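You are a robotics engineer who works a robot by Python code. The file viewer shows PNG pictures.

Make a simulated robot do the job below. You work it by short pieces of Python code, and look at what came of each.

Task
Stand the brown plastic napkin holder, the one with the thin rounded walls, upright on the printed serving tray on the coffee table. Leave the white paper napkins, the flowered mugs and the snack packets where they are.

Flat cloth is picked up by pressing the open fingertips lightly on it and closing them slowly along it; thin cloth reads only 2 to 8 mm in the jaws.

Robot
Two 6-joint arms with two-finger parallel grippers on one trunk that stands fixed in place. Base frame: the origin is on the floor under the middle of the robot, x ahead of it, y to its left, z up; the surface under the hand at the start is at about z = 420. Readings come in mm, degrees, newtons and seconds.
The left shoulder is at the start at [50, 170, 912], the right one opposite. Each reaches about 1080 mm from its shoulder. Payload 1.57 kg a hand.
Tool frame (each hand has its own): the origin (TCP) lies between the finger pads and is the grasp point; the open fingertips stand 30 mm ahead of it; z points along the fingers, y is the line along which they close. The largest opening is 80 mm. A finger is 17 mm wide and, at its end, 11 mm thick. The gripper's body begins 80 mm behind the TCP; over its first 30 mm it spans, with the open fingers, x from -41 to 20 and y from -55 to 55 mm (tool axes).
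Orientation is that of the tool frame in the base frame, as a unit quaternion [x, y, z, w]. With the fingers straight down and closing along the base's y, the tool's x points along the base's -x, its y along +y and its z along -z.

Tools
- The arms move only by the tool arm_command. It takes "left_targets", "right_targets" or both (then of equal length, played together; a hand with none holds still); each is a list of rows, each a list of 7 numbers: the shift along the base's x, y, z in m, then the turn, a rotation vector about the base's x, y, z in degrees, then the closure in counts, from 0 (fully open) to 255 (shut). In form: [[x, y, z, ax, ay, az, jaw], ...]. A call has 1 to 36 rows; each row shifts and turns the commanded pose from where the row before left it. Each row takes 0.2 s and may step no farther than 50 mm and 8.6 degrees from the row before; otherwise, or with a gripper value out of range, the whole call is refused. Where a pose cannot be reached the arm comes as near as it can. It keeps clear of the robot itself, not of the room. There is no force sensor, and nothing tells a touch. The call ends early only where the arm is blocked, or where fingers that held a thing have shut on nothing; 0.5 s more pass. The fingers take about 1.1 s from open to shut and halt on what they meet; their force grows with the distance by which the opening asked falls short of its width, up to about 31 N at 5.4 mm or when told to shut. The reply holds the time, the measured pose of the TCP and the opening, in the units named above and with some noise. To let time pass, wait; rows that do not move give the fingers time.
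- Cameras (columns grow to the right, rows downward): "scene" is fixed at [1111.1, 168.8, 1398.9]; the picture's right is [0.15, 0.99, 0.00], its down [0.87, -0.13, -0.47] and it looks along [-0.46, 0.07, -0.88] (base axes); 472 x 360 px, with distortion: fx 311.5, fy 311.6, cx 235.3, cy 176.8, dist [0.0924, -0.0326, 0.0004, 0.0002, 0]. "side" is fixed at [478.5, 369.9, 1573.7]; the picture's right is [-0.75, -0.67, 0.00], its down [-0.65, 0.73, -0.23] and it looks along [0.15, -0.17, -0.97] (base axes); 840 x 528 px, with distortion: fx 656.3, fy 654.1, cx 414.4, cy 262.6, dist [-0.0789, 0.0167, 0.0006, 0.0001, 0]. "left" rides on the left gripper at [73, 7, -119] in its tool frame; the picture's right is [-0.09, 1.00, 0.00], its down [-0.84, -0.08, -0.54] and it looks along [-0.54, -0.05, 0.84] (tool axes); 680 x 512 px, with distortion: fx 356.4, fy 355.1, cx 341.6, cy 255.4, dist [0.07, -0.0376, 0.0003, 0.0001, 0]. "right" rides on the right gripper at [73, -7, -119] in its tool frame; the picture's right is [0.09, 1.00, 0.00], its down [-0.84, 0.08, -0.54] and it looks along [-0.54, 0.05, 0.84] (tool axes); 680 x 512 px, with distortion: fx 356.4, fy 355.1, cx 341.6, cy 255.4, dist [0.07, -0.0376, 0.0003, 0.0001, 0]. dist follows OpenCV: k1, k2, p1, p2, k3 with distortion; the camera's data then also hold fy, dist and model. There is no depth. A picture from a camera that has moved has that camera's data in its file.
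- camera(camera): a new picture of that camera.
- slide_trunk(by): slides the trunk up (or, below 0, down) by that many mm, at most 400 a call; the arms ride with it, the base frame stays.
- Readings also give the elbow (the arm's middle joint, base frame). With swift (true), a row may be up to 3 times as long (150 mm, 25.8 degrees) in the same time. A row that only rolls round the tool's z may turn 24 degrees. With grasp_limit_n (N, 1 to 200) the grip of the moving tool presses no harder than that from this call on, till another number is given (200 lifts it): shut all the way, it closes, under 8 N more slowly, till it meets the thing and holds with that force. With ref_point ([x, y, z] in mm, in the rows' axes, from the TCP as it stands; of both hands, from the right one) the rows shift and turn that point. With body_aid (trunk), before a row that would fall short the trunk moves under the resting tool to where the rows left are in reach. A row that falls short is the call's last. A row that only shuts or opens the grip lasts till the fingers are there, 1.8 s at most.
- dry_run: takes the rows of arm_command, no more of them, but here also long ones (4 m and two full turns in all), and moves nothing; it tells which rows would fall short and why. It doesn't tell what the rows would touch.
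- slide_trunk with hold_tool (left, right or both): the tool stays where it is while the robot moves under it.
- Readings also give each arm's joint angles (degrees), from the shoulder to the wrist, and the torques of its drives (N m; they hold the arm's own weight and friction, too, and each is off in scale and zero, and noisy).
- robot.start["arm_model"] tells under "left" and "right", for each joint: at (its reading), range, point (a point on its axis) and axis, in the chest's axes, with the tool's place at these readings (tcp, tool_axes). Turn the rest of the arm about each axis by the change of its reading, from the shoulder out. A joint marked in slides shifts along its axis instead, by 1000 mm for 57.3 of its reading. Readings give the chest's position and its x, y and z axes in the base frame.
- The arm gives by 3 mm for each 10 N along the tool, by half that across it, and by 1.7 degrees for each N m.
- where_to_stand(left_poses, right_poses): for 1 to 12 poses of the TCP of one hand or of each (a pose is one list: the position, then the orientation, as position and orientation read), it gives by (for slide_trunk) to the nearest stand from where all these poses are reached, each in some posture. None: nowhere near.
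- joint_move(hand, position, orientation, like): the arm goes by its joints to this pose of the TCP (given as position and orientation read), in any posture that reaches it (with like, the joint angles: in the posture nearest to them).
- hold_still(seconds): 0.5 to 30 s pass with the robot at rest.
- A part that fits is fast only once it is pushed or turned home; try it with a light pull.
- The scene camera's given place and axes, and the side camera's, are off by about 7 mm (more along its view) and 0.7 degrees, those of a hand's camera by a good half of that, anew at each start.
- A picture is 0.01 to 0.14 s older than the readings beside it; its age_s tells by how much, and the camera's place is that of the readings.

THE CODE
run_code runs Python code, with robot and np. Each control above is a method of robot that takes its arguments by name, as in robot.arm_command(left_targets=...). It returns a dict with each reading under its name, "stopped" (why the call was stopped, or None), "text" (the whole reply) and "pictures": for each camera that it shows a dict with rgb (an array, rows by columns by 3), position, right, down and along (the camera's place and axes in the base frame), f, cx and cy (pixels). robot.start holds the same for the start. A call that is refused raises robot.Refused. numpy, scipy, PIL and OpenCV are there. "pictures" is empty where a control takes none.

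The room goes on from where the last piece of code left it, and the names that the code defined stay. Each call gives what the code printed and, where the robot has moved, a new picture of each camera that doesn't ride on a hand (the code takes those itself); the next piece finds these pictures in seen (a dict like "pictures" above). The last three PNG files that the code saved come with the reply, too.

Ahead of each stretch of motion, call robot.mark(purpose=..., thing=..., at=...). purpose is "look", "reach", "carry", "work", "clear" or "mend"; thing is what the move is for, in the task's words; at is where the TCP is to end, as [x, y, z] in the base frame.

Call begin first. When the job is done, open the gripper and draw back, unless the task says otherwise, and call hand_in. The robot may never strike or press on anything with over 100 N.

Request:
begin()

```text
The code runs in /workdir/runs/start0.
time: 0.0
left_position: [266.7, 612.9, 690.0]
left_orientation: [0.0, 1.0, -0.001, -0.001]
left_grip_width: 80.0
left_joint angles: [63.9, 0.0, 2.8, 2.4, 0.0, -90.0, -63.9]
left_joint torques: [-0.01, -0.02, -0.29, -0.23, -0.03, -0.01, 0.0]
left_elbow: [222.0, 522.2, 913.2]
right_position: [784.4, 13.6, 691.2]
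right_orientation: [-0.001, 1.0, -0.001, 0.001]
right_grip_width: 80.1
right_joint angles: [-13.9, 0.0, 9.2, 11.3, 0.0, -90.0, 13.9]
right_joint torques: [-0.04, 0.02, -0.02, 0.04, 0.01, -0.01, 0.0]
right_elbow: [687.2, -13.8, 913.6]
trunk travel left (down, up): [-417.0, 553.0]
chest position: [-0.3, 0.8, 911.0]
chest axes: [[1.0, 0.0, -0.0003], [0.0, 1.0, -0.0009], [0.0003, 0.0009, 1.0]]
at 0 s; pictures: scene, side
```

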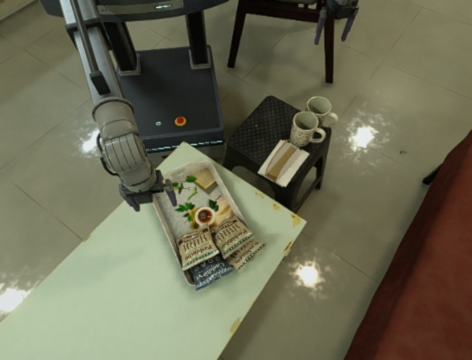

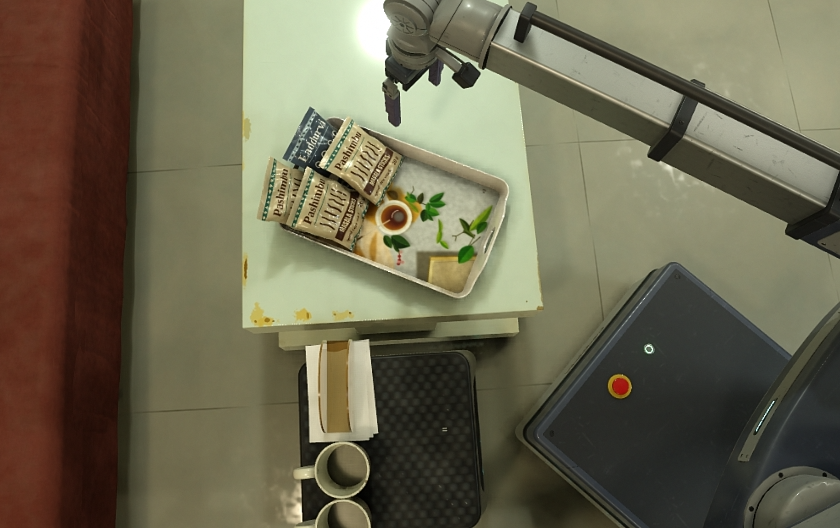

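```python
from PIL import Image
import cv2, json
print(robot.start.keys())
P=robot.start['pictures']
for k,v in P.items():
    print(k,{a:b for a,b in v.items() if a!='rgb'})
print(robot.start['arm_model'])
def crop(p,box,s,name):
    im=Image.fromarray(p['rgb']).crop(box); im=im.resize((im.width*s,im.height*s),Image.BICUBIC); im.save(name)
crop(P['side'],(280,320,420,528),6,'a.png')
crop(P['scene'],(240,85,350,205),9,'b.png')
l=robot.camera(camera='left')
print(l.keys(), l['pictures']['left'].keys())
Image.fromarray(l['pictures']['left']['rgb']).save('c.png')
```

```text
dict_keys(['stopped', 'text', 'time', 'left_position', 'left_orientation', 'left_grip_width', 'left_joint angles', 'left_joint torques', 'left_elbow', 'right_position', 'right_orientation', 'right_grip_width', 'right_joint angles', 'right_joint torques', 'right_elbow', 'trunk travel left (down, up)', 'chest position', 'chest axes', 'pictures', 'arm_model'])
scene {'position': array([1111.1,  168.8, 1398.9]), 'right': array([0.1472, 0.9891, 0.    ]), 'down': array([ 0.8731, -0.1299, -0.4699]), 'along': array([-0.4648,  0.0692, -0.8827]), 'f': 311.5, 'cx': 235.3, 'cy': 176.8, 'fy': 311.6, 'dist': array([ 0.0924, -0.0326,  0.0004,  0.0002,  0.    ]), 'model': 'radial', 'age_s': 0.092}
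right {'position': array([711. ,   6.1, 810.8]), 'right': array([-9.180e-02,  9.957e-01,  4.000e-04]), 'down': array([0.837 , 0.077 , 0.5419]), 'along': array([ 0.5396,  0.0501, -0.8405]), 'f': 356.4, 'cx': 341.6, 'cy': 255.4, 'fy': 355.1, 'dist': array([ 0.07  , -0.0376,  0.0003,  0.0001,  0.    ]), 'model': 'radial', 'age_s': 0.027}
left {'position': array([192.5, 620.4, 808.5]), 'right': array([ 9.370e-02,  9.957e-01, -8.000e-04]), 'down': array([ 0.8374, -0.0783,  0.541 ]), 'along': array([ 0.5386, -0.0514, -0.841 ]), 'f': 356.4, 'cx': 341.6, 'cy': 255.4, 'fy': 355.1, 'dist': array([ 0.07  , -0.0376,  0.0003,  0.0001,  0.    ]), 'model': 'radial', 'age_s': 0.04}
side {'position': array([ 478.5,  369.9, 1573.7]), 'right': array([-0.7461, -0.6658,  0.    ]), 'down': array([-0.6487,  0.7269, -0.2256]), 'along': array([ 0.1502, -0.1683, -0.9742]), 'f': 656.3, 'cx': 414.4, 'cy': 262.6, 'fy': 654.1, 'dist': array([-0.0789,  0.0167,  0.0006,  0.0001,  0.    ]), 'model': 'radial', 'age_s': 0.061}
{'left': {'at': [63.9, 0.0, 2.83, 2.41, 0.0, -90.01, -63.9], 'range': [[-107.0, 107.0], [0.0, 0.0], [0.0, 14.0], [0.0, 14.0], [-164.0, 164.0], [-115.0, 115.0], [-172.0, 172.0]], 'point': [[49.8, 169.3, -109.2], [49.8, 169.2, 0.8], [194.7, 465.0, 1.1], [221.9, 520.7, 1.2], [221.9, 520.7, 1.2], [265.9, 610.5, 1.3], [265.9, 610.6, -63.7]], 'axis': [[-0.0003, -0.0009, 1.0], [0.0, 0.0, 0.0], [0.4399, 0.8981, 0.0009], [0.4399, 0.8981, 0.0009], [-0.4399, -0.8981, -0.0009], [0.8981, -0.4399, -0.0002], [-0.0002, -0.0008, 1.0]], 'slides': [False, False, True, True, False, False, False], 'tcp': [266.0, 610.7, -218.7], 'tool_axes': [[-1.0, 0.0, -0.0002], [0.0, 1.0, 0.0008], [0.0002, 0.0008, -1.0]]}, 'right': {'at': [-13.94, 0.0, 9.2, 11.25, 0.0, -90.0, 13.94], 'range': [[-107.0, 107.0], [0.0, 0.0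], [0.0, 14.0], [0.0, 14.0], [-164.0, 164.0], [-115.0, 115.0], [-172.0, 172.0]], 'point': [[49.8, -170.7, -109.5], [49.8, -170.8, 0.5], [477.4, -64.6, 0.7], [687.4, -12.5, 0.8], [687.4, -12.5, 0.8], [784.4, 11.6, 0.9], [784.4, 11.7, -64.1]], 'axis': [[0.0003, 0.0009, -1.0], [0.0, 0.0, 0.0], [0.9705, 0.2409, 0.0005], [0.9705, 0.2409, 0.0005], [0.9705, 0.2409, 0.0005], [0.2409, -0.9705, -0.0007], [0.0002, 0.0008, -1.0]], 'slides': [False, False, True, True, False, False, False], 'tcp': [784.5, 11.8, -219.1], 'tool_axes': [[-1.0, -0.0001, -0.0002], [-0.0001, 1.0, 0.0008], [0.0002, 0.0008, -1.0]]}}
dict_keys(['stopped', 'text', 'taken', 'pictures']) dict_keys(['position', 'right', 'down', 'along', 'f', 'cx', 'cy', 'fy', 'dist', 'model', 'age_s', 'rgb'])
at 0 s; pictures: a.png, b.png, c.png
```

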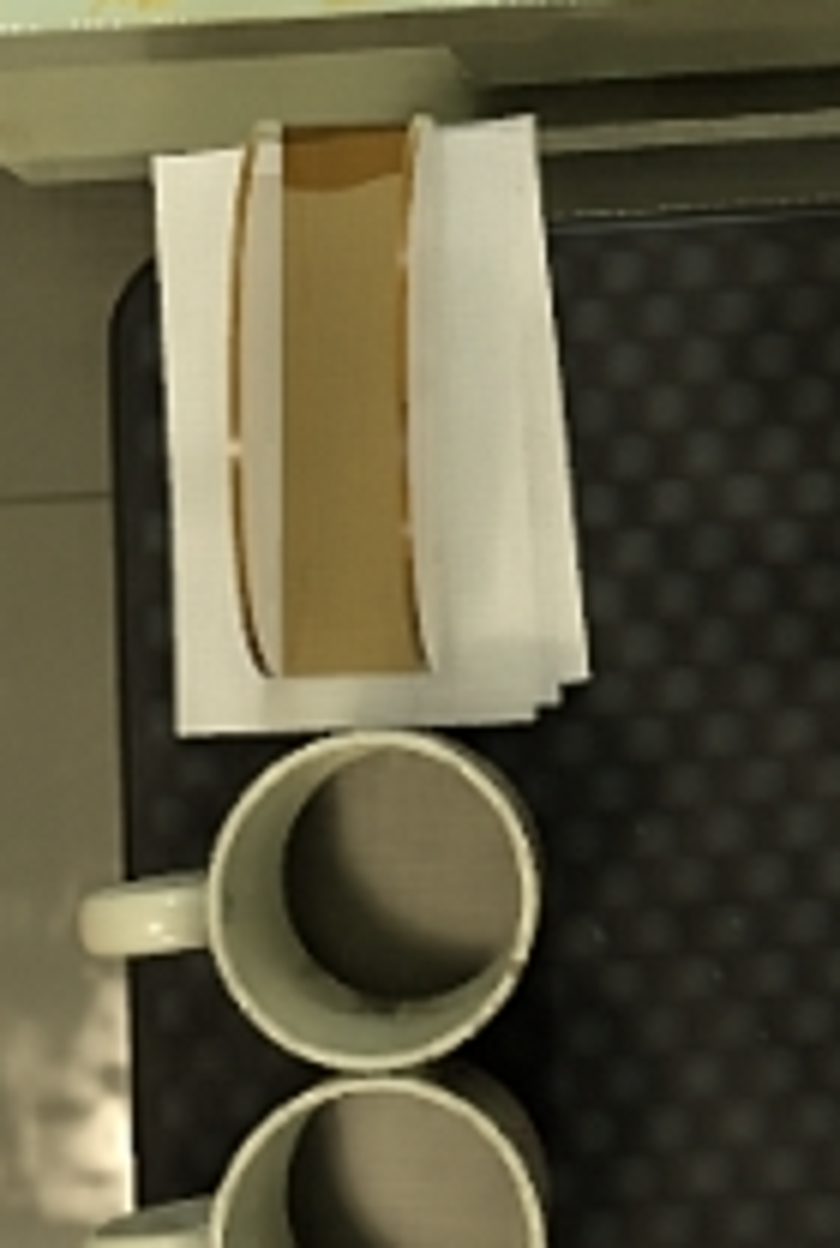

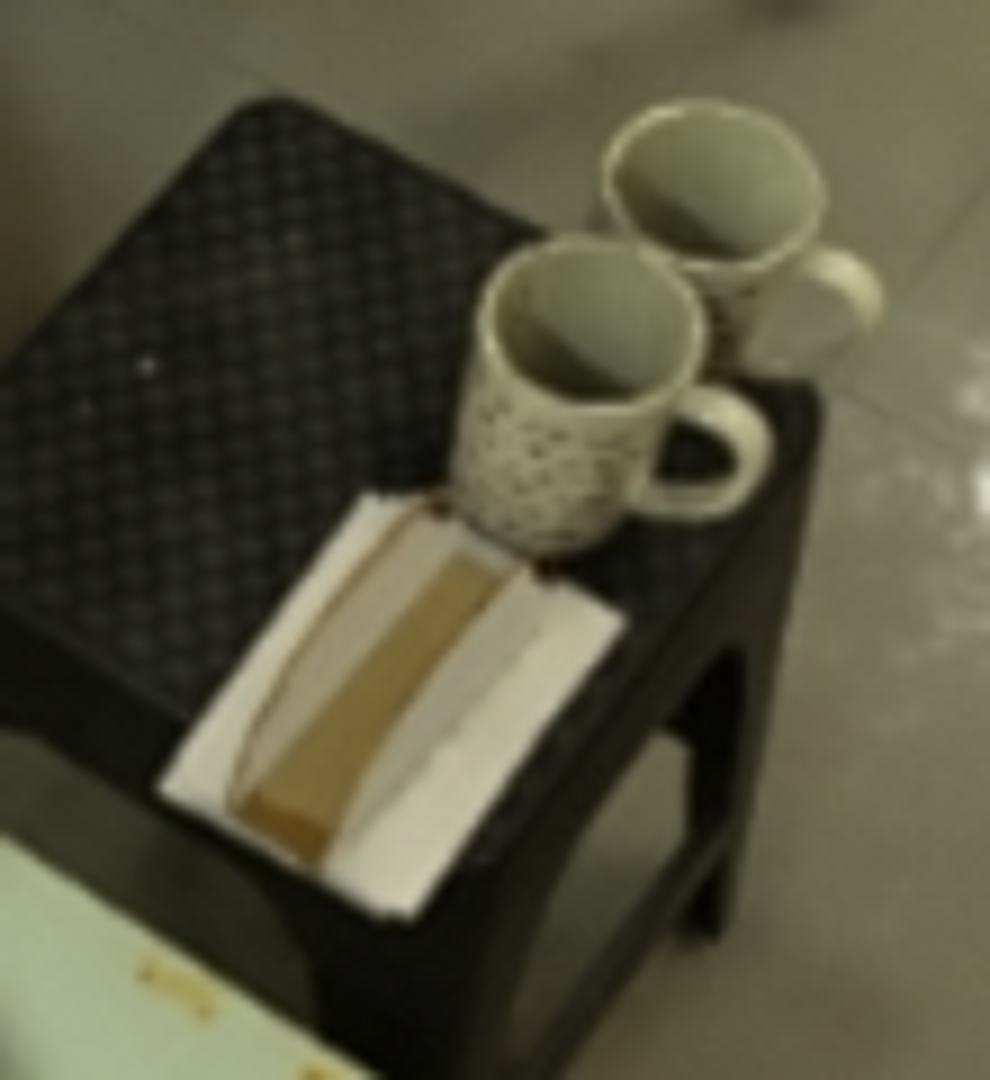

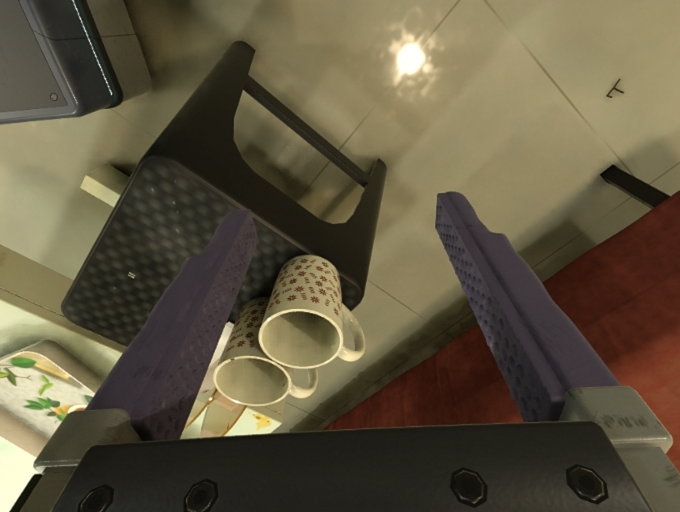

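```python
def K(p): return np.array([[p['f'],0,p['cx']],[0,p['fy'],p['cy']],[0,0,1]])
def Rm(p): 
    return np.array([p['right'],p['down'],p['along']])
def ray(p,uv):
    n=cv2.undistortPoints(np.array([[uv]],float),K(p),np.array(p['dist']))[0,0]
    d=Rm(p).T@np.array([n[0],n[1],1]); return np.array(p['position']),d/np.linalg.norm(d)
def atz(p,uv,z):
    o,d=ray(p,uv); return o+d*(z-o[2])/d[2]
def tri(*obs):
    A=np.zeros((3,3));b=np.zeros(3);rs=[ray(p,uv) for p,uv in obs]
    for o,d in rs:
        M=np.eye(3)-np.outer(d,d);A+=M;b+=M@o
    x=np.linalg.solve(A,b)
    return x.round(1),[round(float(np.linalg.norm(np.cross(x-o,d))),1) for o,d in rs]
def proj(p,X):
    X=np.atleast_2d(X).astype(float); c=(X-p['position'])@Rm(p).T
    return cv2.projectPoints(c,np.zeros(3),np.zeros(3),K(p),np.array(p['dist']))[0][:,0]
S=P['side'];C=P['scene']
sa=lambda x,y:(280+(x+.5)/6-.5,320+(y+.5)/6-.5)
sb=lambda x,y:(240+(x+.5)/9-.5,85+(y+.5)/9-.5)
for n,a,b in [('napk1',(155,157),(412,917)),('napk2',(535,117),(160,792)),('napk3',(178,737),(626,620)),('napk4',(590,678),(363,495)),
  ('base tl',(283,125),(318,868)),('base tr',(415,124),(236,815)),('base br',(425,674),(459,552)),('mug1',(375,900),(592,323)),('dot',(598,935),(0,0))][:-1]:
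    print(n,tri((S,sa(*a)),(C,sb(*b))))
print('table corner',tri((S,(243,329)),(C,(306,221))),tri((S,(542,308)),(C,(184,142))))
crop(S,(240,90,540,330),4,'a.png')
crop(C,(135,140,315,300),6,'b.png')
Image.fromarray(P['right']['rgb']).save('c.png')
```

```text
napk1 (array([686.6, 403.7, 476.6]), [5.1, 5.1])
napk2 (array([616.6, 323.9, 466.6]), [5.5, 5.5])
napk3 (array([573.1, 513.7, 475.9]), [5.3, 5.3])
napk4 (array([500.6, 426.8, 475.3]), [5.9, 5.9])
base tl (array([665. , 372.9, 482.9]), [5.5, 5.5])
base tr (array([638.1, 347.9, 481.2]), [5.7, 5.7])
base br (array([534.7, 456.4, 478.8]), [5.1, 5.1])
mug1 (array([502.1, 497.6, 571.9]), [4.3, 4.3])
table corner (array([797.4, 456. , 428.5]), [7.2, 7.2]) (array([431. ,  80.9, 433.3]), [3.7, 3.7])
at 0 s; pictures: a.png, b.png, c.png
```

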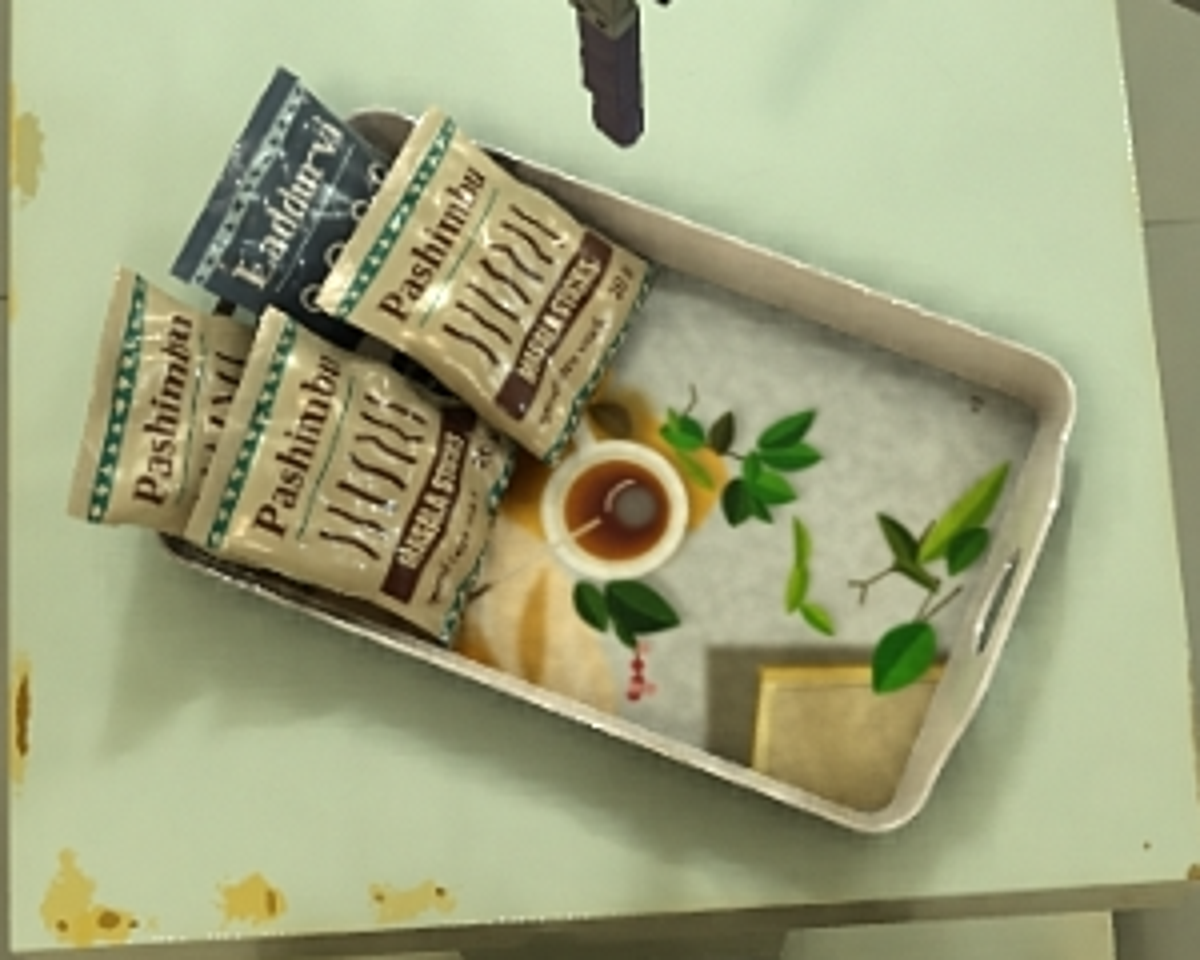

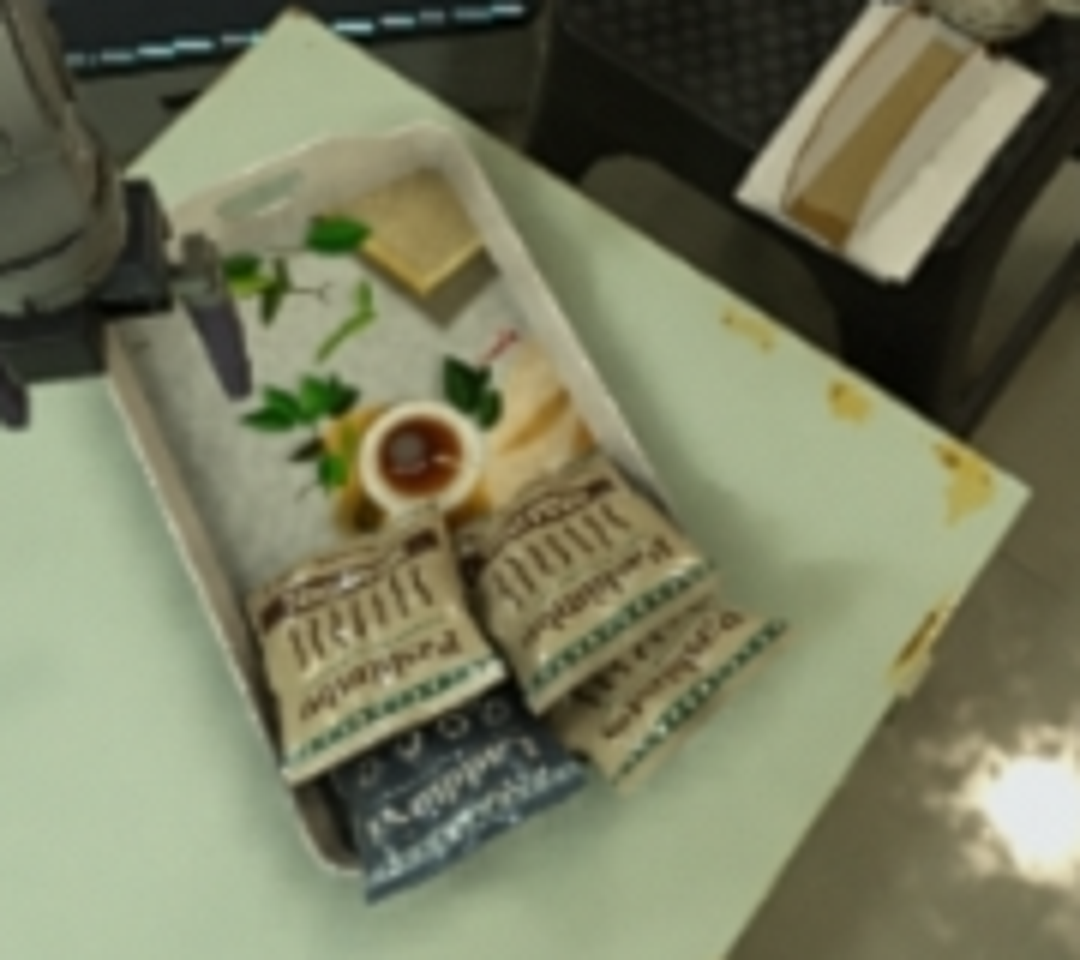

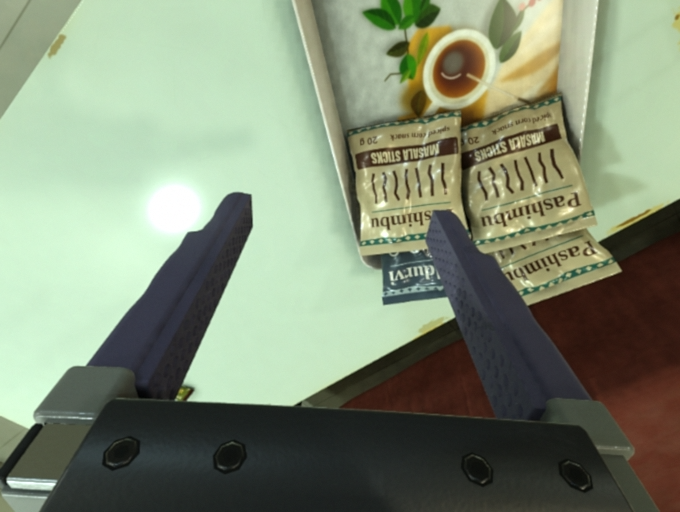

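```python
ta=lambda x,y:(240+(x+.5)/4-.5,90+(y+.5)/4-.5)
tb=lambda x,y:(135+(x+.5)/6-.5,140+(y+.5)/6-.5)
Rr=P['right'];L0=P['left']
print('cup',tri((S,ta(616,510)),(C,tb(421,458))),tri((S,ta(616,510)),(Rr,(460,68))),tri((C,tb(421,458)),(Rr,(460,68))))
print('book',tri((S,ta(760,666)),(C,tb(424,296))))
for n,a in [('c1',(1070,370)),('c2',(890,830)),('c3',(160,545)),('c4',(360,108))]:
    print(n,atz(S,ta(*a),465).round())
for n,a in [('f1',(1035,410)),('f2',(885,805)),('pk1',(655,265)),('pk2',(552,465)),('pk3',(515,455)),('pk4',(447,645))]:
    print(n,atz(S,ta(*a),428).round())
for n,a in [('st1',(472,351)),('st2',(484,515)),('st3',(298,365))]: print(n,atz(S,a,465).round())
for n,a in [('st',sb(270,90)),('st',sb(825,390))]: print(n,atz(C,a,465).round())
import inspect
try:
    print(robot.dry_run(left_targets=[[0.33,-0.2,0,0,0,-46,0],[0,0,-0.16,0,0,0,0]])['text'])
except Exception as e: print(e)
print(robot.where_to_stand(left_poses=[[600,415,520,0,1,0,0]])['text'])
```

```text
cup (array([736.2, 130. , 439.9]), [6.0, 6.0]) (array([742. , 128. , 405.9]), [3.4, 3.4]) (array([734.8, 121.2, 435. ]), [3.5, 3.5])
book (array([639.6, 141.4, 440.6]), [6.0, 6.0])
c1 [624. -43. 465.]
c2 [548. 169. 465.]
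c3 [871. 287. 465.]
c4 [950.  76. 465.]
f1 [629. -31. 428.]
f2 [559. 156. 428.]
pk1 [807.  33. 428.]
pk2 [777. 137. 428.]
pk3 [793. 145. 428.]
pk4 [754. 231. 428.]
st1 [475. 228. 465.]
st2 [287. 416. 465.]
st3 [677. 441. 465.]
st [278. 429. 465.]
st [470. 620. 465.]
left hand would fall short: row 2 (row 2: the arm can't take that pose from this posture; short by 161.0 mm and 0.0 degrees; no clear posture reaches the last pose from here; with body_aid the robot looks for a place from which the rows are in reach)
by: None
at 0 s; pictures: scene, side
```

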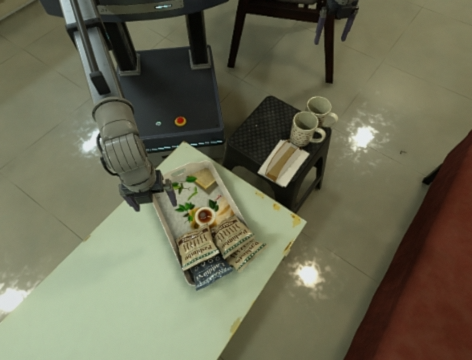

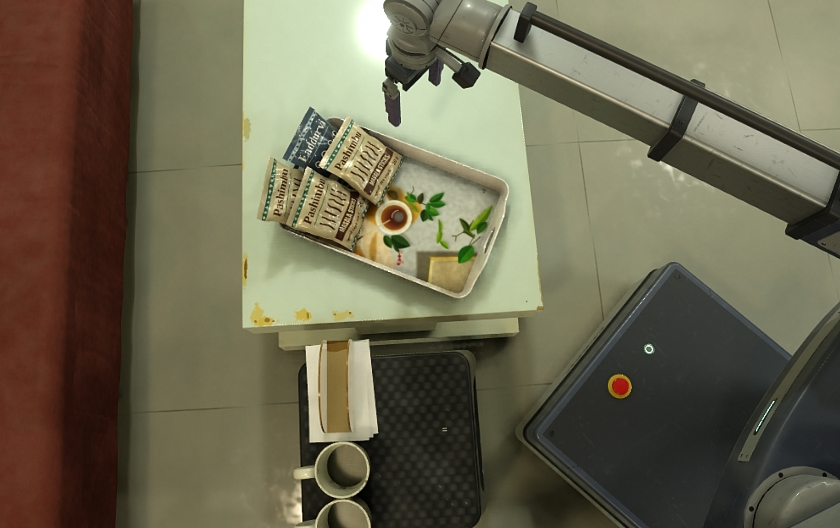

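```python
print(robot.dry_run(right_targets=[[-0.184,0.40,0,0,0,-46,0],[0.08,-0.32,0,0,0,-24,0]])['text'])
crop(Rr,(330,0,680,320),3,'a.png')
crop(L0,(0,240,400,460),3,'b.png')
def avg(cam,n=8):
    ps=[robot.camera(camera=cam)['pictures'][cam] for i in range(n)]
    p=dict(ps[0]); p['rgb']=np.mean([q['rgb'] for q in ps],0).round().astype(np.uint8)
    for k in ['position','right','down','along']: p[k]=np.mean([q[k] for q in ps],0)
    return p
S=avg('side');C=avg('scene')
crop(C,(250,130,320,195),14,'c.png')
```

```text
right hand would fall short: row 2 (row 2: the arm can't take that pose from this posture; short by 23.0 mm and 2.0 degrees; another posture of the arm reaches the last pose; with body_aid the robot looks for a place from which the rows are in reach)
at 0 s; pictures: scene, side, a.png, b.png, c.png
```

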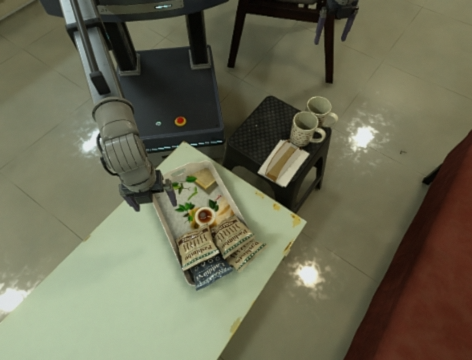

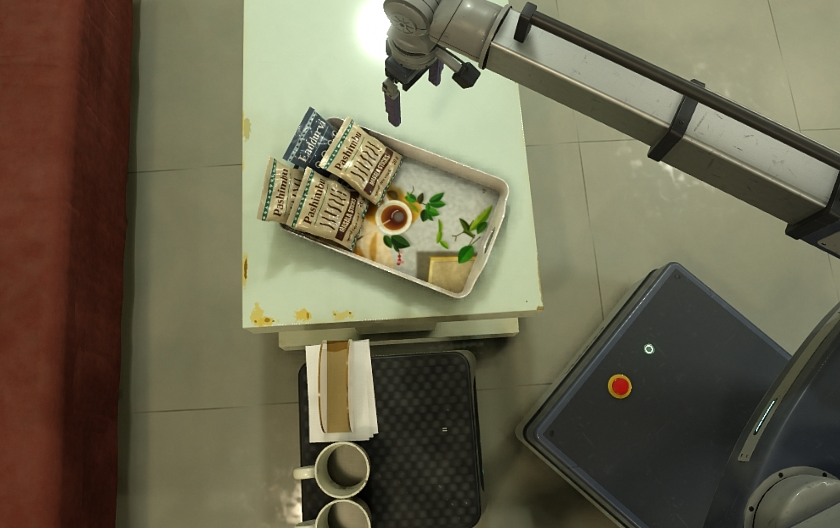

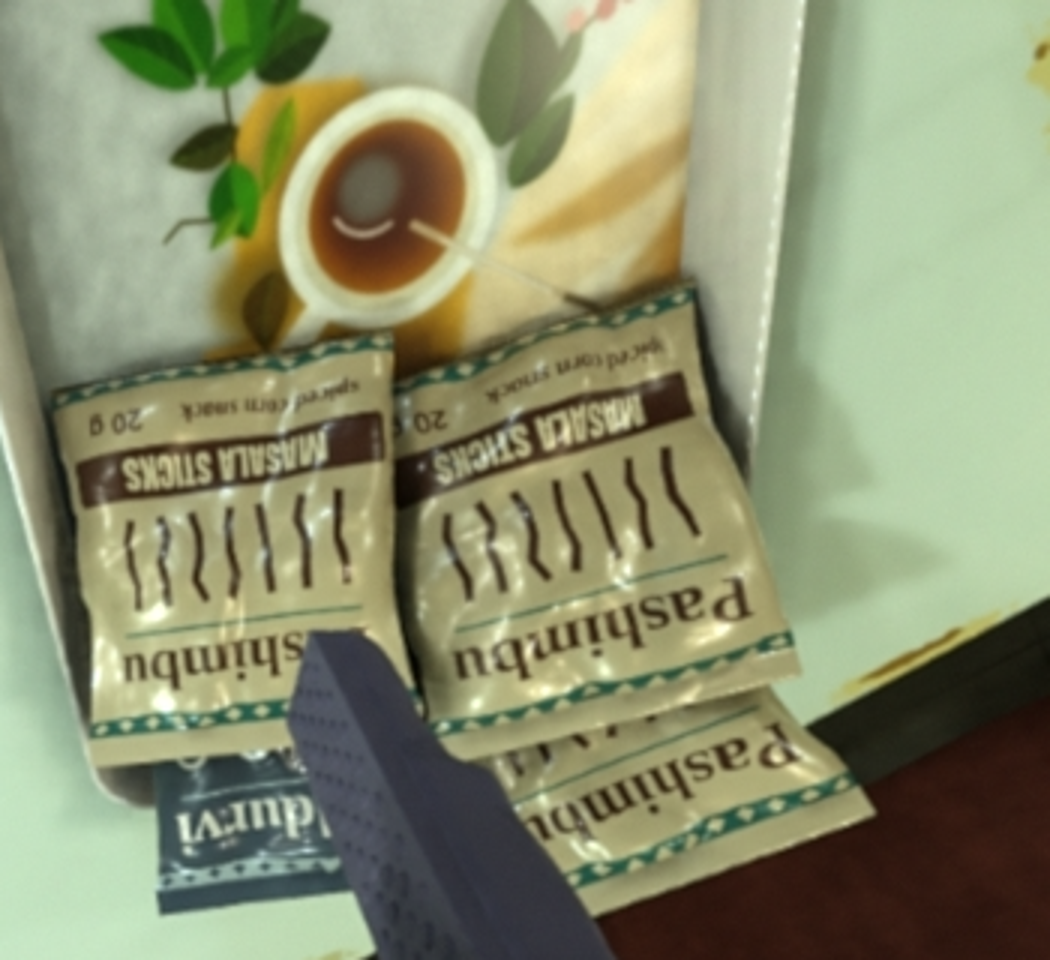

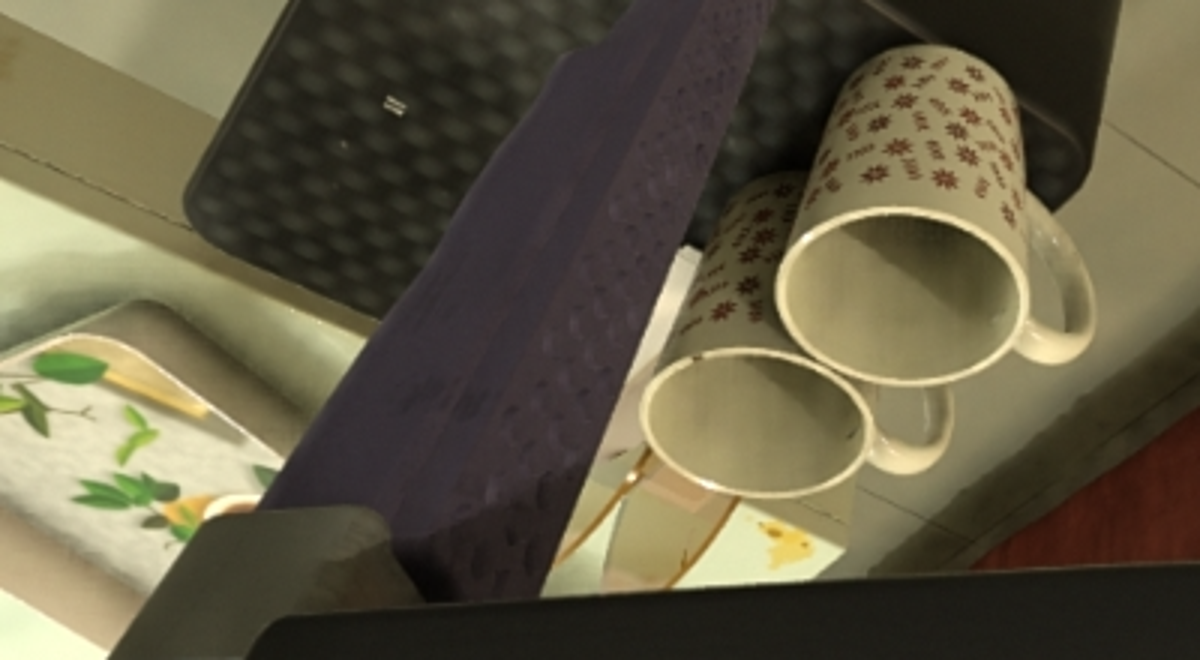

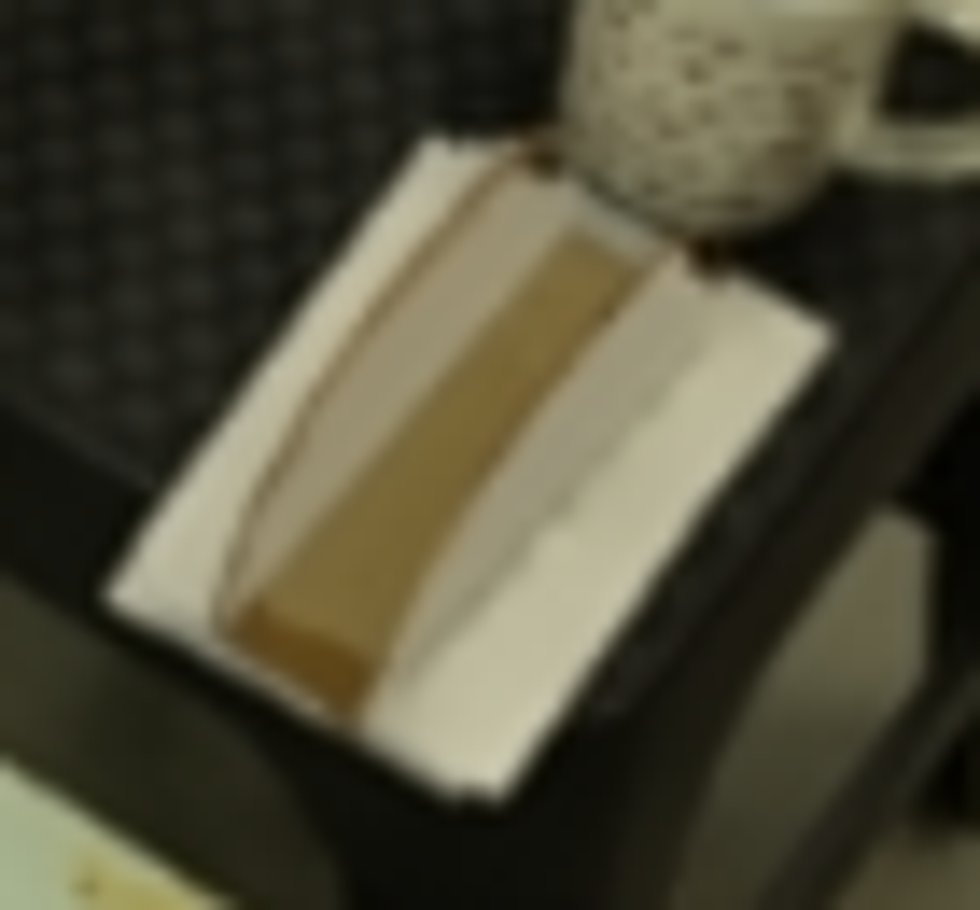

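```python
from scipy.optimize import least_squares
from scipy.spatial.transform import Rotation as Rot
ra=lambda x,y:(330+(x+.5)/3-.5,(y+.5)/3-.5)
la=lambda x,y:((x+.5)/3-.5,240+(y+.5)/3-.5)
cc=lambda x,y:(250+(x+.5)/14-.5,130+(y+.5)/14-.5)
cams={'S':S,'C':C,'R':Rr,'L':L0}
pts={
'cup':{'S':ta(616,510),'C':tb(421,458),'R':ra(388,205)},
'book':{'S':ta(760,666),'C':tb(424,296)},
'leaf':{'S':ta(903,656),'C':tb(337,235),'L':la(69,367)},
'leaftip':{'S':ta(817,410),'C':tb(243,421),'R':ra(98,38),'L':la(70,499)},
'thin':{'S':ta(797,517),'C':tb(318,360),'L':la(120,466)},
'pkA':{'S':ta(282,67),'C':tb(368,902),'R':ra(161,913)},
'pkB':{'S':ta(68,516),'C':tb(795,637),'R':ra(876,813)},
'pkC':{'S':ta(432,103),'C':tb(288,785),'R':ra(89,767)},
'pkD':{'S':ta(658,265),'C':tb(252,570),'R':ra(52,390)},
'pkE':{'S':ta(447,647),'C':tb(598,452),'R':ra(695,283)},
'tc1':{'S':ta(11,952),'C':tb(1031,489),'L':la(846,550)},
'mug1':{'S':sa(375,900),'C':sb(592,323),'L':la(756,421)},
'mug2':{'C':sb(714,186),'L':la(902,295)},
'dot':{'S':(444.5,429),'C':sb(148,364),'L':la(395,105)},
'n1':{'S':sa(155,157),'C':cc(497,802)},
'n2':{'S':sa(535,117),'C':cc(103,598)},
'n3':{'S':sa(178,737),'C':cc(838,335)},
'n4':{'S':sa(590,678),'C':cc(428,138),'L':la(682,247)},
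'btl':{'S':sa(283,125),'C':cc(355,722)},
'btr':{'S':sa(415,124),'C':cc(222,635)},
'bbr':{'S':sa(425,674),'C':cc(572,228)},
}
def adj(p,v):
    q=dict(p);R=Rot.from_rotvec(np.radians(v[3:])).as_matrix()
    q['position']=p['position']+v[:3]
    for k in['right','down','along']:q[k]=R@p[k]
    return q
def BA(cams,pts):
    cn=list(cams);pn=list(pts)
    x0=np.concatenate([np.zeros(6*len(cn))]+[tri(*[(cams[c],uv) for c,uv in pts[n].items()])[0] for n in pn])
    def f(x):
        cs={c:adj(cams[c],x[6*i:6*i+6]) for i,c in enumerate(cn)};r=[]
        for i,c in enumerate(cn):
            s=(5,.45) if c in 'SC' else (2.8,.27)
            r+=list(x[6*i:6*i+3]/s[0])+list(x[6*i+3:6*i+6]/s[1])
        X=x[6*len(cn):].reshape(-1,3)
        for n,Xi in zip(pn,X):
            for c,uv in pts[n].items(): r+=list((proj(cs[c],Xi)[0]-uv)/0.6)
        return np.array(r)
    s=least_squares(f,x0,loss='soft_l1');x=s.x
    print('cost',s.cost)
    for i,c in enumerate(cn):print(c,x[6*i:6*i+6].round(2))
    X=dict(zip(pn,x[6*len(cn):].reshape(-1,3)))
    for n in pn:print(n,X[n].round(1))
    return {c:adj(cams[c],x[6*i:6*i+6]) for i,c in enumerate(cn)},X
cs,X=BA(cams,pts)
def rows(d,yaw,jaw,n):
    t=np.linspace(0,1,n+1);s=(1-np.cos(np.pi*t))/2;ds=np.diff(s)
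    return [[d[0]/1000*a,d[1]/1000*a,0,0,0,yaw*a,jaw] for a in ds]
print(robot.dry_run(right_targets=rows((-184,400),-46,0,15)+rows((80,-320),-24,0,14))['text'])
```

```text
cost 36.459978885632104
S [-0.11 -2.74  0.19 -0.27  0.14 -0.48]
C [ 2.31 -0.34  4.35 -0.02 -0.46  0.09]
R [-1.23  1.76 -3.55 -0.03  0.11 -0.05]
L [ 0.51 -0.65  1.21 -0.14 -0.13  0.14]
cup [735.9 121.8 421.6]
book [638.8 133.9 422.4]
leaf [593.   87.9 424.3]
leaftip [700.6  25.1 422.9]
thin [672.1  70.6 424.4]
pkA [973.5  80.1 492. ]
pkB [888.1 296.2 516.8]
pkC [914.4  45.8 484. ]
pkD [797.   21.8 436.1]
pkE [749.1 221.7 430.1]
tc1 [802.7 451.8 418.7]
mug1 [502.1 495.1 560.9]
mug2 [445.6 555.6 560.7]
dot [421.8 348.1 462. ]
n1 [688.6 399.5 461.8]
n2 [616.5 319.3 453.6]
n3 [574.4 511.6 464.1]
n4 [503.  427.5 464.8]
btl [666.3 368.8 469.3]
btr [638.6 343.6 468.6]
bbr [534.9 453.7 466.2]
every row is in reach
at 0 s; pictures: scene, side
```

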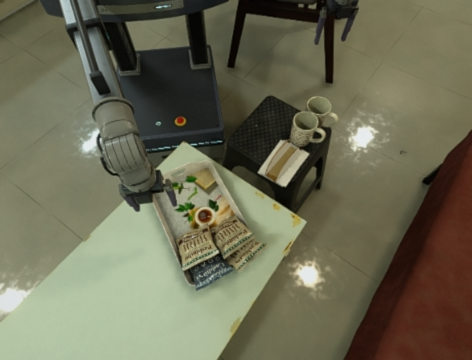

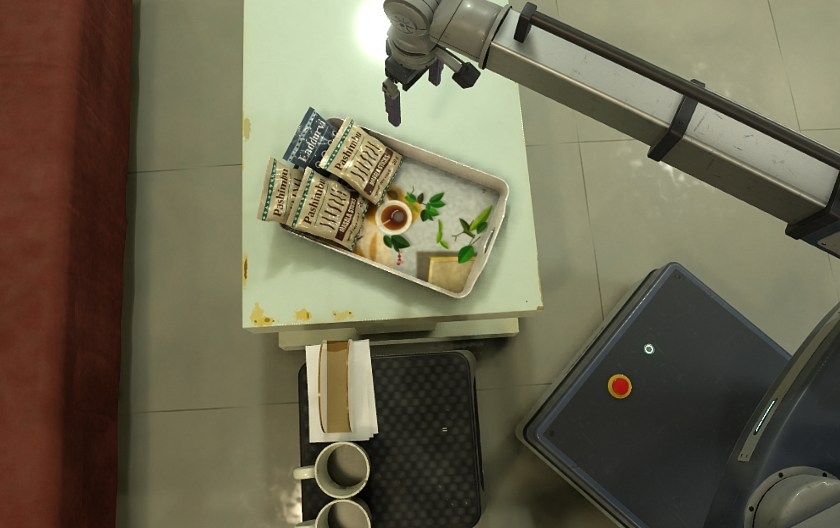

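```python
cn=np.array([atz(cs['S'],sa(*a),468) for a in [(282,125),(420,124),(428,674),(281,676)]]);print(cn.round(1))
H=cn.mean(0);ax=(cn[2]+cn[3]-cn[0]-cn[1])/2;ang=np.degrees(np.arctan2(ax[1],ax[0]));print(H,ang,np.linalg.norm(ax))
p0=np.array(robot.start['right_position'])
rw=rows(H[:2]-p0[:2],ang-180,0,15)
print(robot.dry_run(right_targets=rw)['text'])
robot.mark(purpose='reach',thing='brown plastic napkin holder',at=[float(H[0]),float(H[1]),510])
r=robot.arm_command(right_targets=rw);print(r['text'])
R1=avg('right',4);crop(R1,(0,0,680,512),2,'a.png')
```

```text
[[666.7 368.9 468. ]
 [637.8 343.  468. ]
 [534.2 453.2 468. ]
 [563.9 480.3 468. ]]
[600.64807005 411.34851836 468.        ] 132.9558464978363 151.40315651248847
every row is in reach
time: 4.2
left_position: [266.6, 613.2, 689.8]
left_orientation: [0.0, 1.0, -0.001, -0.001]
left_grip_width: 80.0
left_joint angles: [63.9, 0.0, 2.8, 2.4, 0.0, -90.0, -63.9]
left_joint torques: [-0.01, 0.06, -0.03, 0.07, -0.02, -0.01, 0.01]
left_elbow: [222.0, 522.2, 913.2]
right_position: [601.8, 409.7, 690.7]
right_orientation: [0.399, 0.917, 0.003, 0.0]
right_grip_width: 80.1
right_joint angles: [-46.4, 0.0, 10.5, 12.3, 0.1, -89.8, 93.3]
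right_joint torques: [-0.33, 0.02, 0.18, 0.23, -0.01, -0.01, 0.03]
right_elbow: [532.5, 334.5, 915.3]
right joints allow a turn about the tool's z of: [70.0, -260.0]
trunk travel left (down, up): [-417.0, 553.0]
chest position: [-0.5, 1.3, 911.0]
chest axes: [[1.0, 0.0, 0.0], [0.0, 1.0, -0.0014], [0.0, 0.0014, 1.0]]
at 4 s; pictures: scene, side, a.png
```

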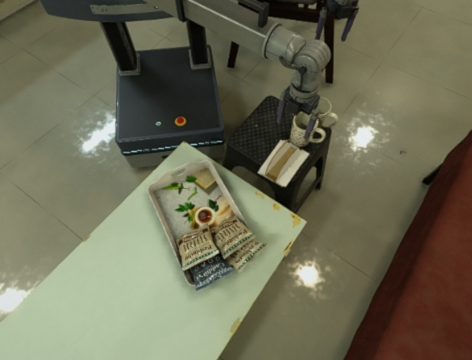

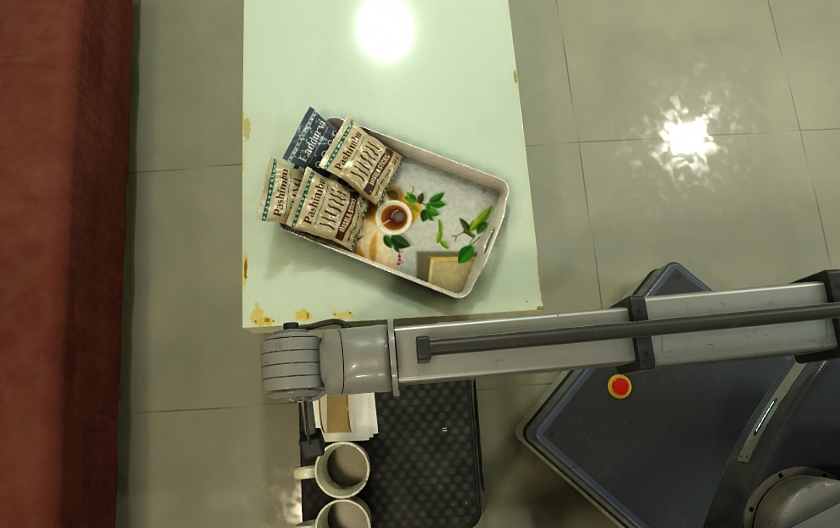

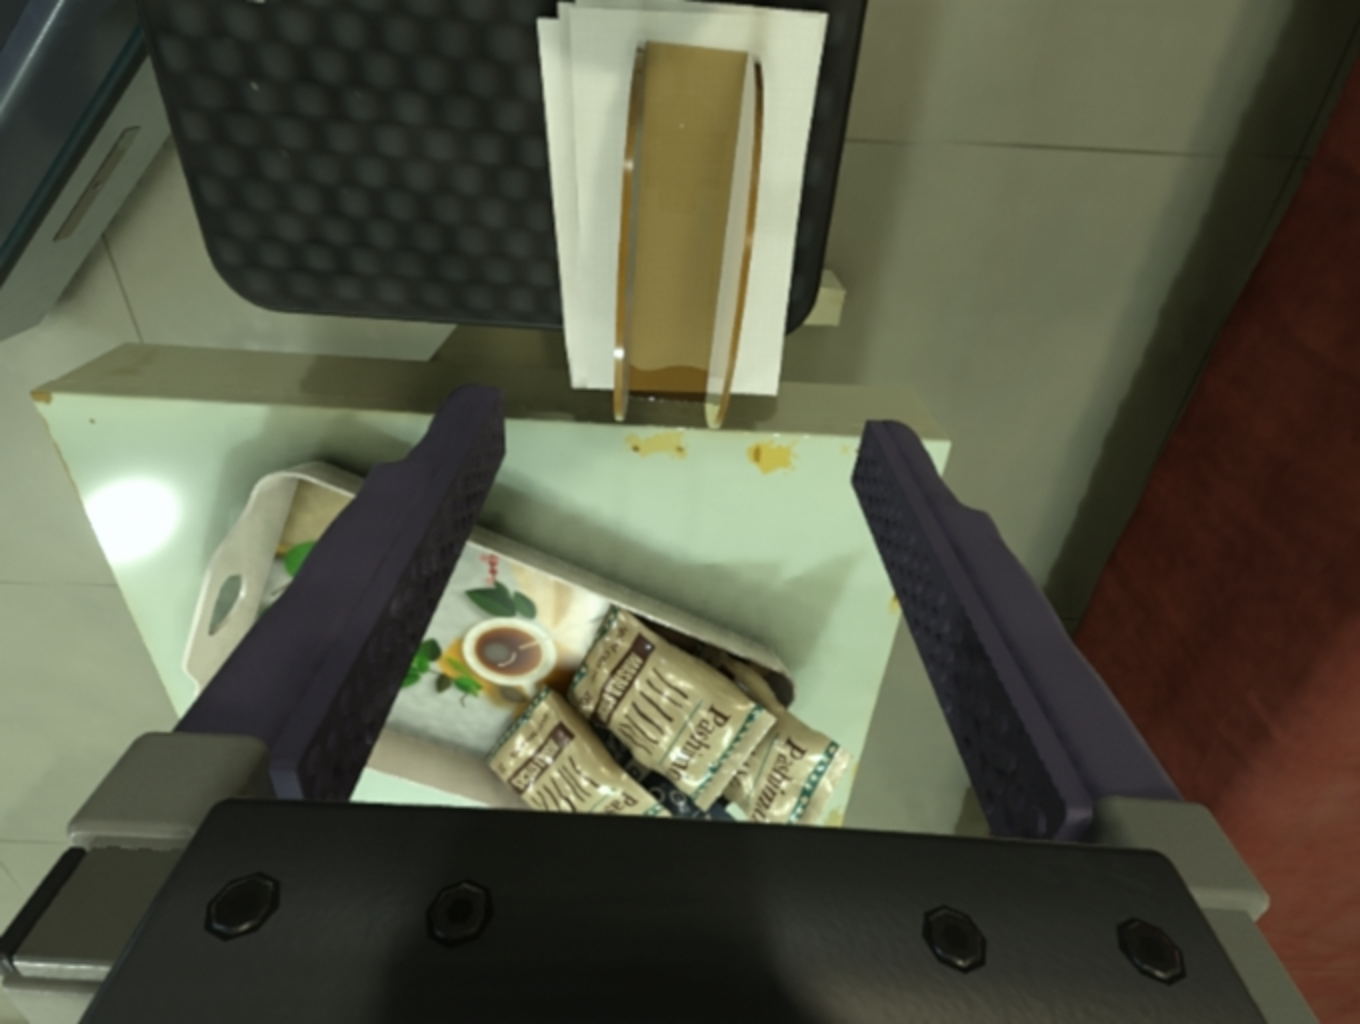

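```python
h2=lambda x,y:((x+.5)/2-.5,(y+.5)/2-.5)
cams['Q']=R1
for n,a in {'cup':(509,651),'tc1':(951,441),'n1':(777,395),'n2':(571,387),'n3':(827,14),'n4':(538,19),'btl':(709,400),'btr':(627,397),'bbr':(643,42),'pkE':(613,603),'pkD':(486,760),'pkB':(851,755)}.items(): pts[n]['Q']=h2(*a)
pts['tc2']={'S':(542.5,309),'C':tb(294,6),'Q':h2(30,392)}
pts['spot']={'S':ta(1147,846),'Q':h2(92,421)}
cs,X=BA(cams,pts)
Q=cs['Q']
cn=np.array([atz(Q,h2(*a),468) for a in [(706,400),(629,397),(646,42),(747,52)]]);print(cn.round(1),cn.mean(0))
ax=(cn[2]+cn[3]-cn[0]-cn[1])/2;print(np.degrees(np.arctan2(ax[1],ax[0])),np.linalg.norm(ax))
u=ax/np.linalg.norm(ax);v=np.array([u[1],-u[0],0]);Hc=cn.mean(0)
def onwall(p,uv,off):
    o,d=ray(p,uv);t=(off-(o-Hc)@v)/(d@v);x=o+t*d;return np.round([(x-Hc)@u,x[2]],1)
for a in [(222,610),(240,530),(305,410),(370,315),(450,215),(510,160),(545,145)]: print('C',onwall(cs['C'],cc(*a),-18.5))
for a in [(375,690),(420,580),(480,490),(550,390),(620,300),(680,245)]: print('C2',onwall(cs['C'],cc(*a),18.5))
for z in (510,520,530):
  print(z,[round((atz(Q,h2(*a),z)-Hc)@v,1) for a in [(624,250),(749,250)]],[round((atz(cs['S'],sa(*a),z)-Hc)@v,1) for a in [(234,420),(403,420)]])
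crop(R1,(260,0,430,230),5,'a.png')
C1=avg('scene');crop(C1,(135,140,315,300),6,'b.png')
```

```text
cost 50.384598927668435
S [ 0.39 -3.91  0.04 -0.29  0.13 -0.49]
C [ 2.31 -1.05  4.4  -0.05 -0.41  0.09]
R [-0.92  1.02 -1.91 -0.07  0.12 -0.01]
L [ 1.05 -1.96  1.55 -0.22 -0.21  0.13]
Q [-0.94  2.68 -0.87  0.1   0.02 -0.06]
cup [736.1 120.6 424.3]
book [639.  132.9 424.9]
leaf [593.2  86.9 426.6]
leaftip [700.8  24.1 425.4]
thin [672.2  69.6 426.8]
pkA [972.9  79.1 494.5]
pkB [887.7 294.6 518.9]
pkC [914.1  44.9 486.5]
pkD [799.3  20.9 429.9]
pkE [748.6 218.  436.7]
tc1 [802.7 449.8 420.7]
mug1 [502.6 493.5 562.1]
mug2 [445.8 554.  562.1]
dot [422.4 346.6 463.6]
n1 [689.3 398.1 465.7]
n2 [617.1 317.9 456. ]
n3 [575.4 509.6 467.4]
n4 [502.1 424.9 467.5]
btl [668.  369.1 464.7]
btr [637.6 341.2 469.8]
bbr [534.6 450.7 470.3]
tc2 [424.4  72.8 421.4]
spot [455.5  80.9 421.6]
[[666.2 369.7 468. ]
 [638.4 341.1 468. ]
 [535.1 451.3 468. ]
 [564.2 478.9 468. ]] [600.99632256 410.2612998  468.        ]
133.09066129653115 150.22952700309062
C [-81.7 493.3]
C [-80.  529.5]
C [-59.  555.5]
C [-35.9 566.9]
C [ -5.5 571.4]
C [ 20.5 563.4]
C [ 38.8 548.5]
C2 [-68.2 476.2]
C2 [-58.4 516.9]
C2 [-37.2 529.7]
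C2 [-11.8 541.1]
C2 [ 15.6 545.7]
C2 [ 44.2 534.4]
510 [np.float64(-23.1), np.float64(27.0)] [np.float64(27.0), np.float64(-18.1)]
520 [np.float64(-22.5), np.float64(25.9)] [np.float64(25.6), np.float64(-19.0)]
530 [np.float64(-22.0), np.float64(24.8)] [np.float64(24.2), np.float64(-20.0)]
at 4 s; pictures: a.png, b.png
```

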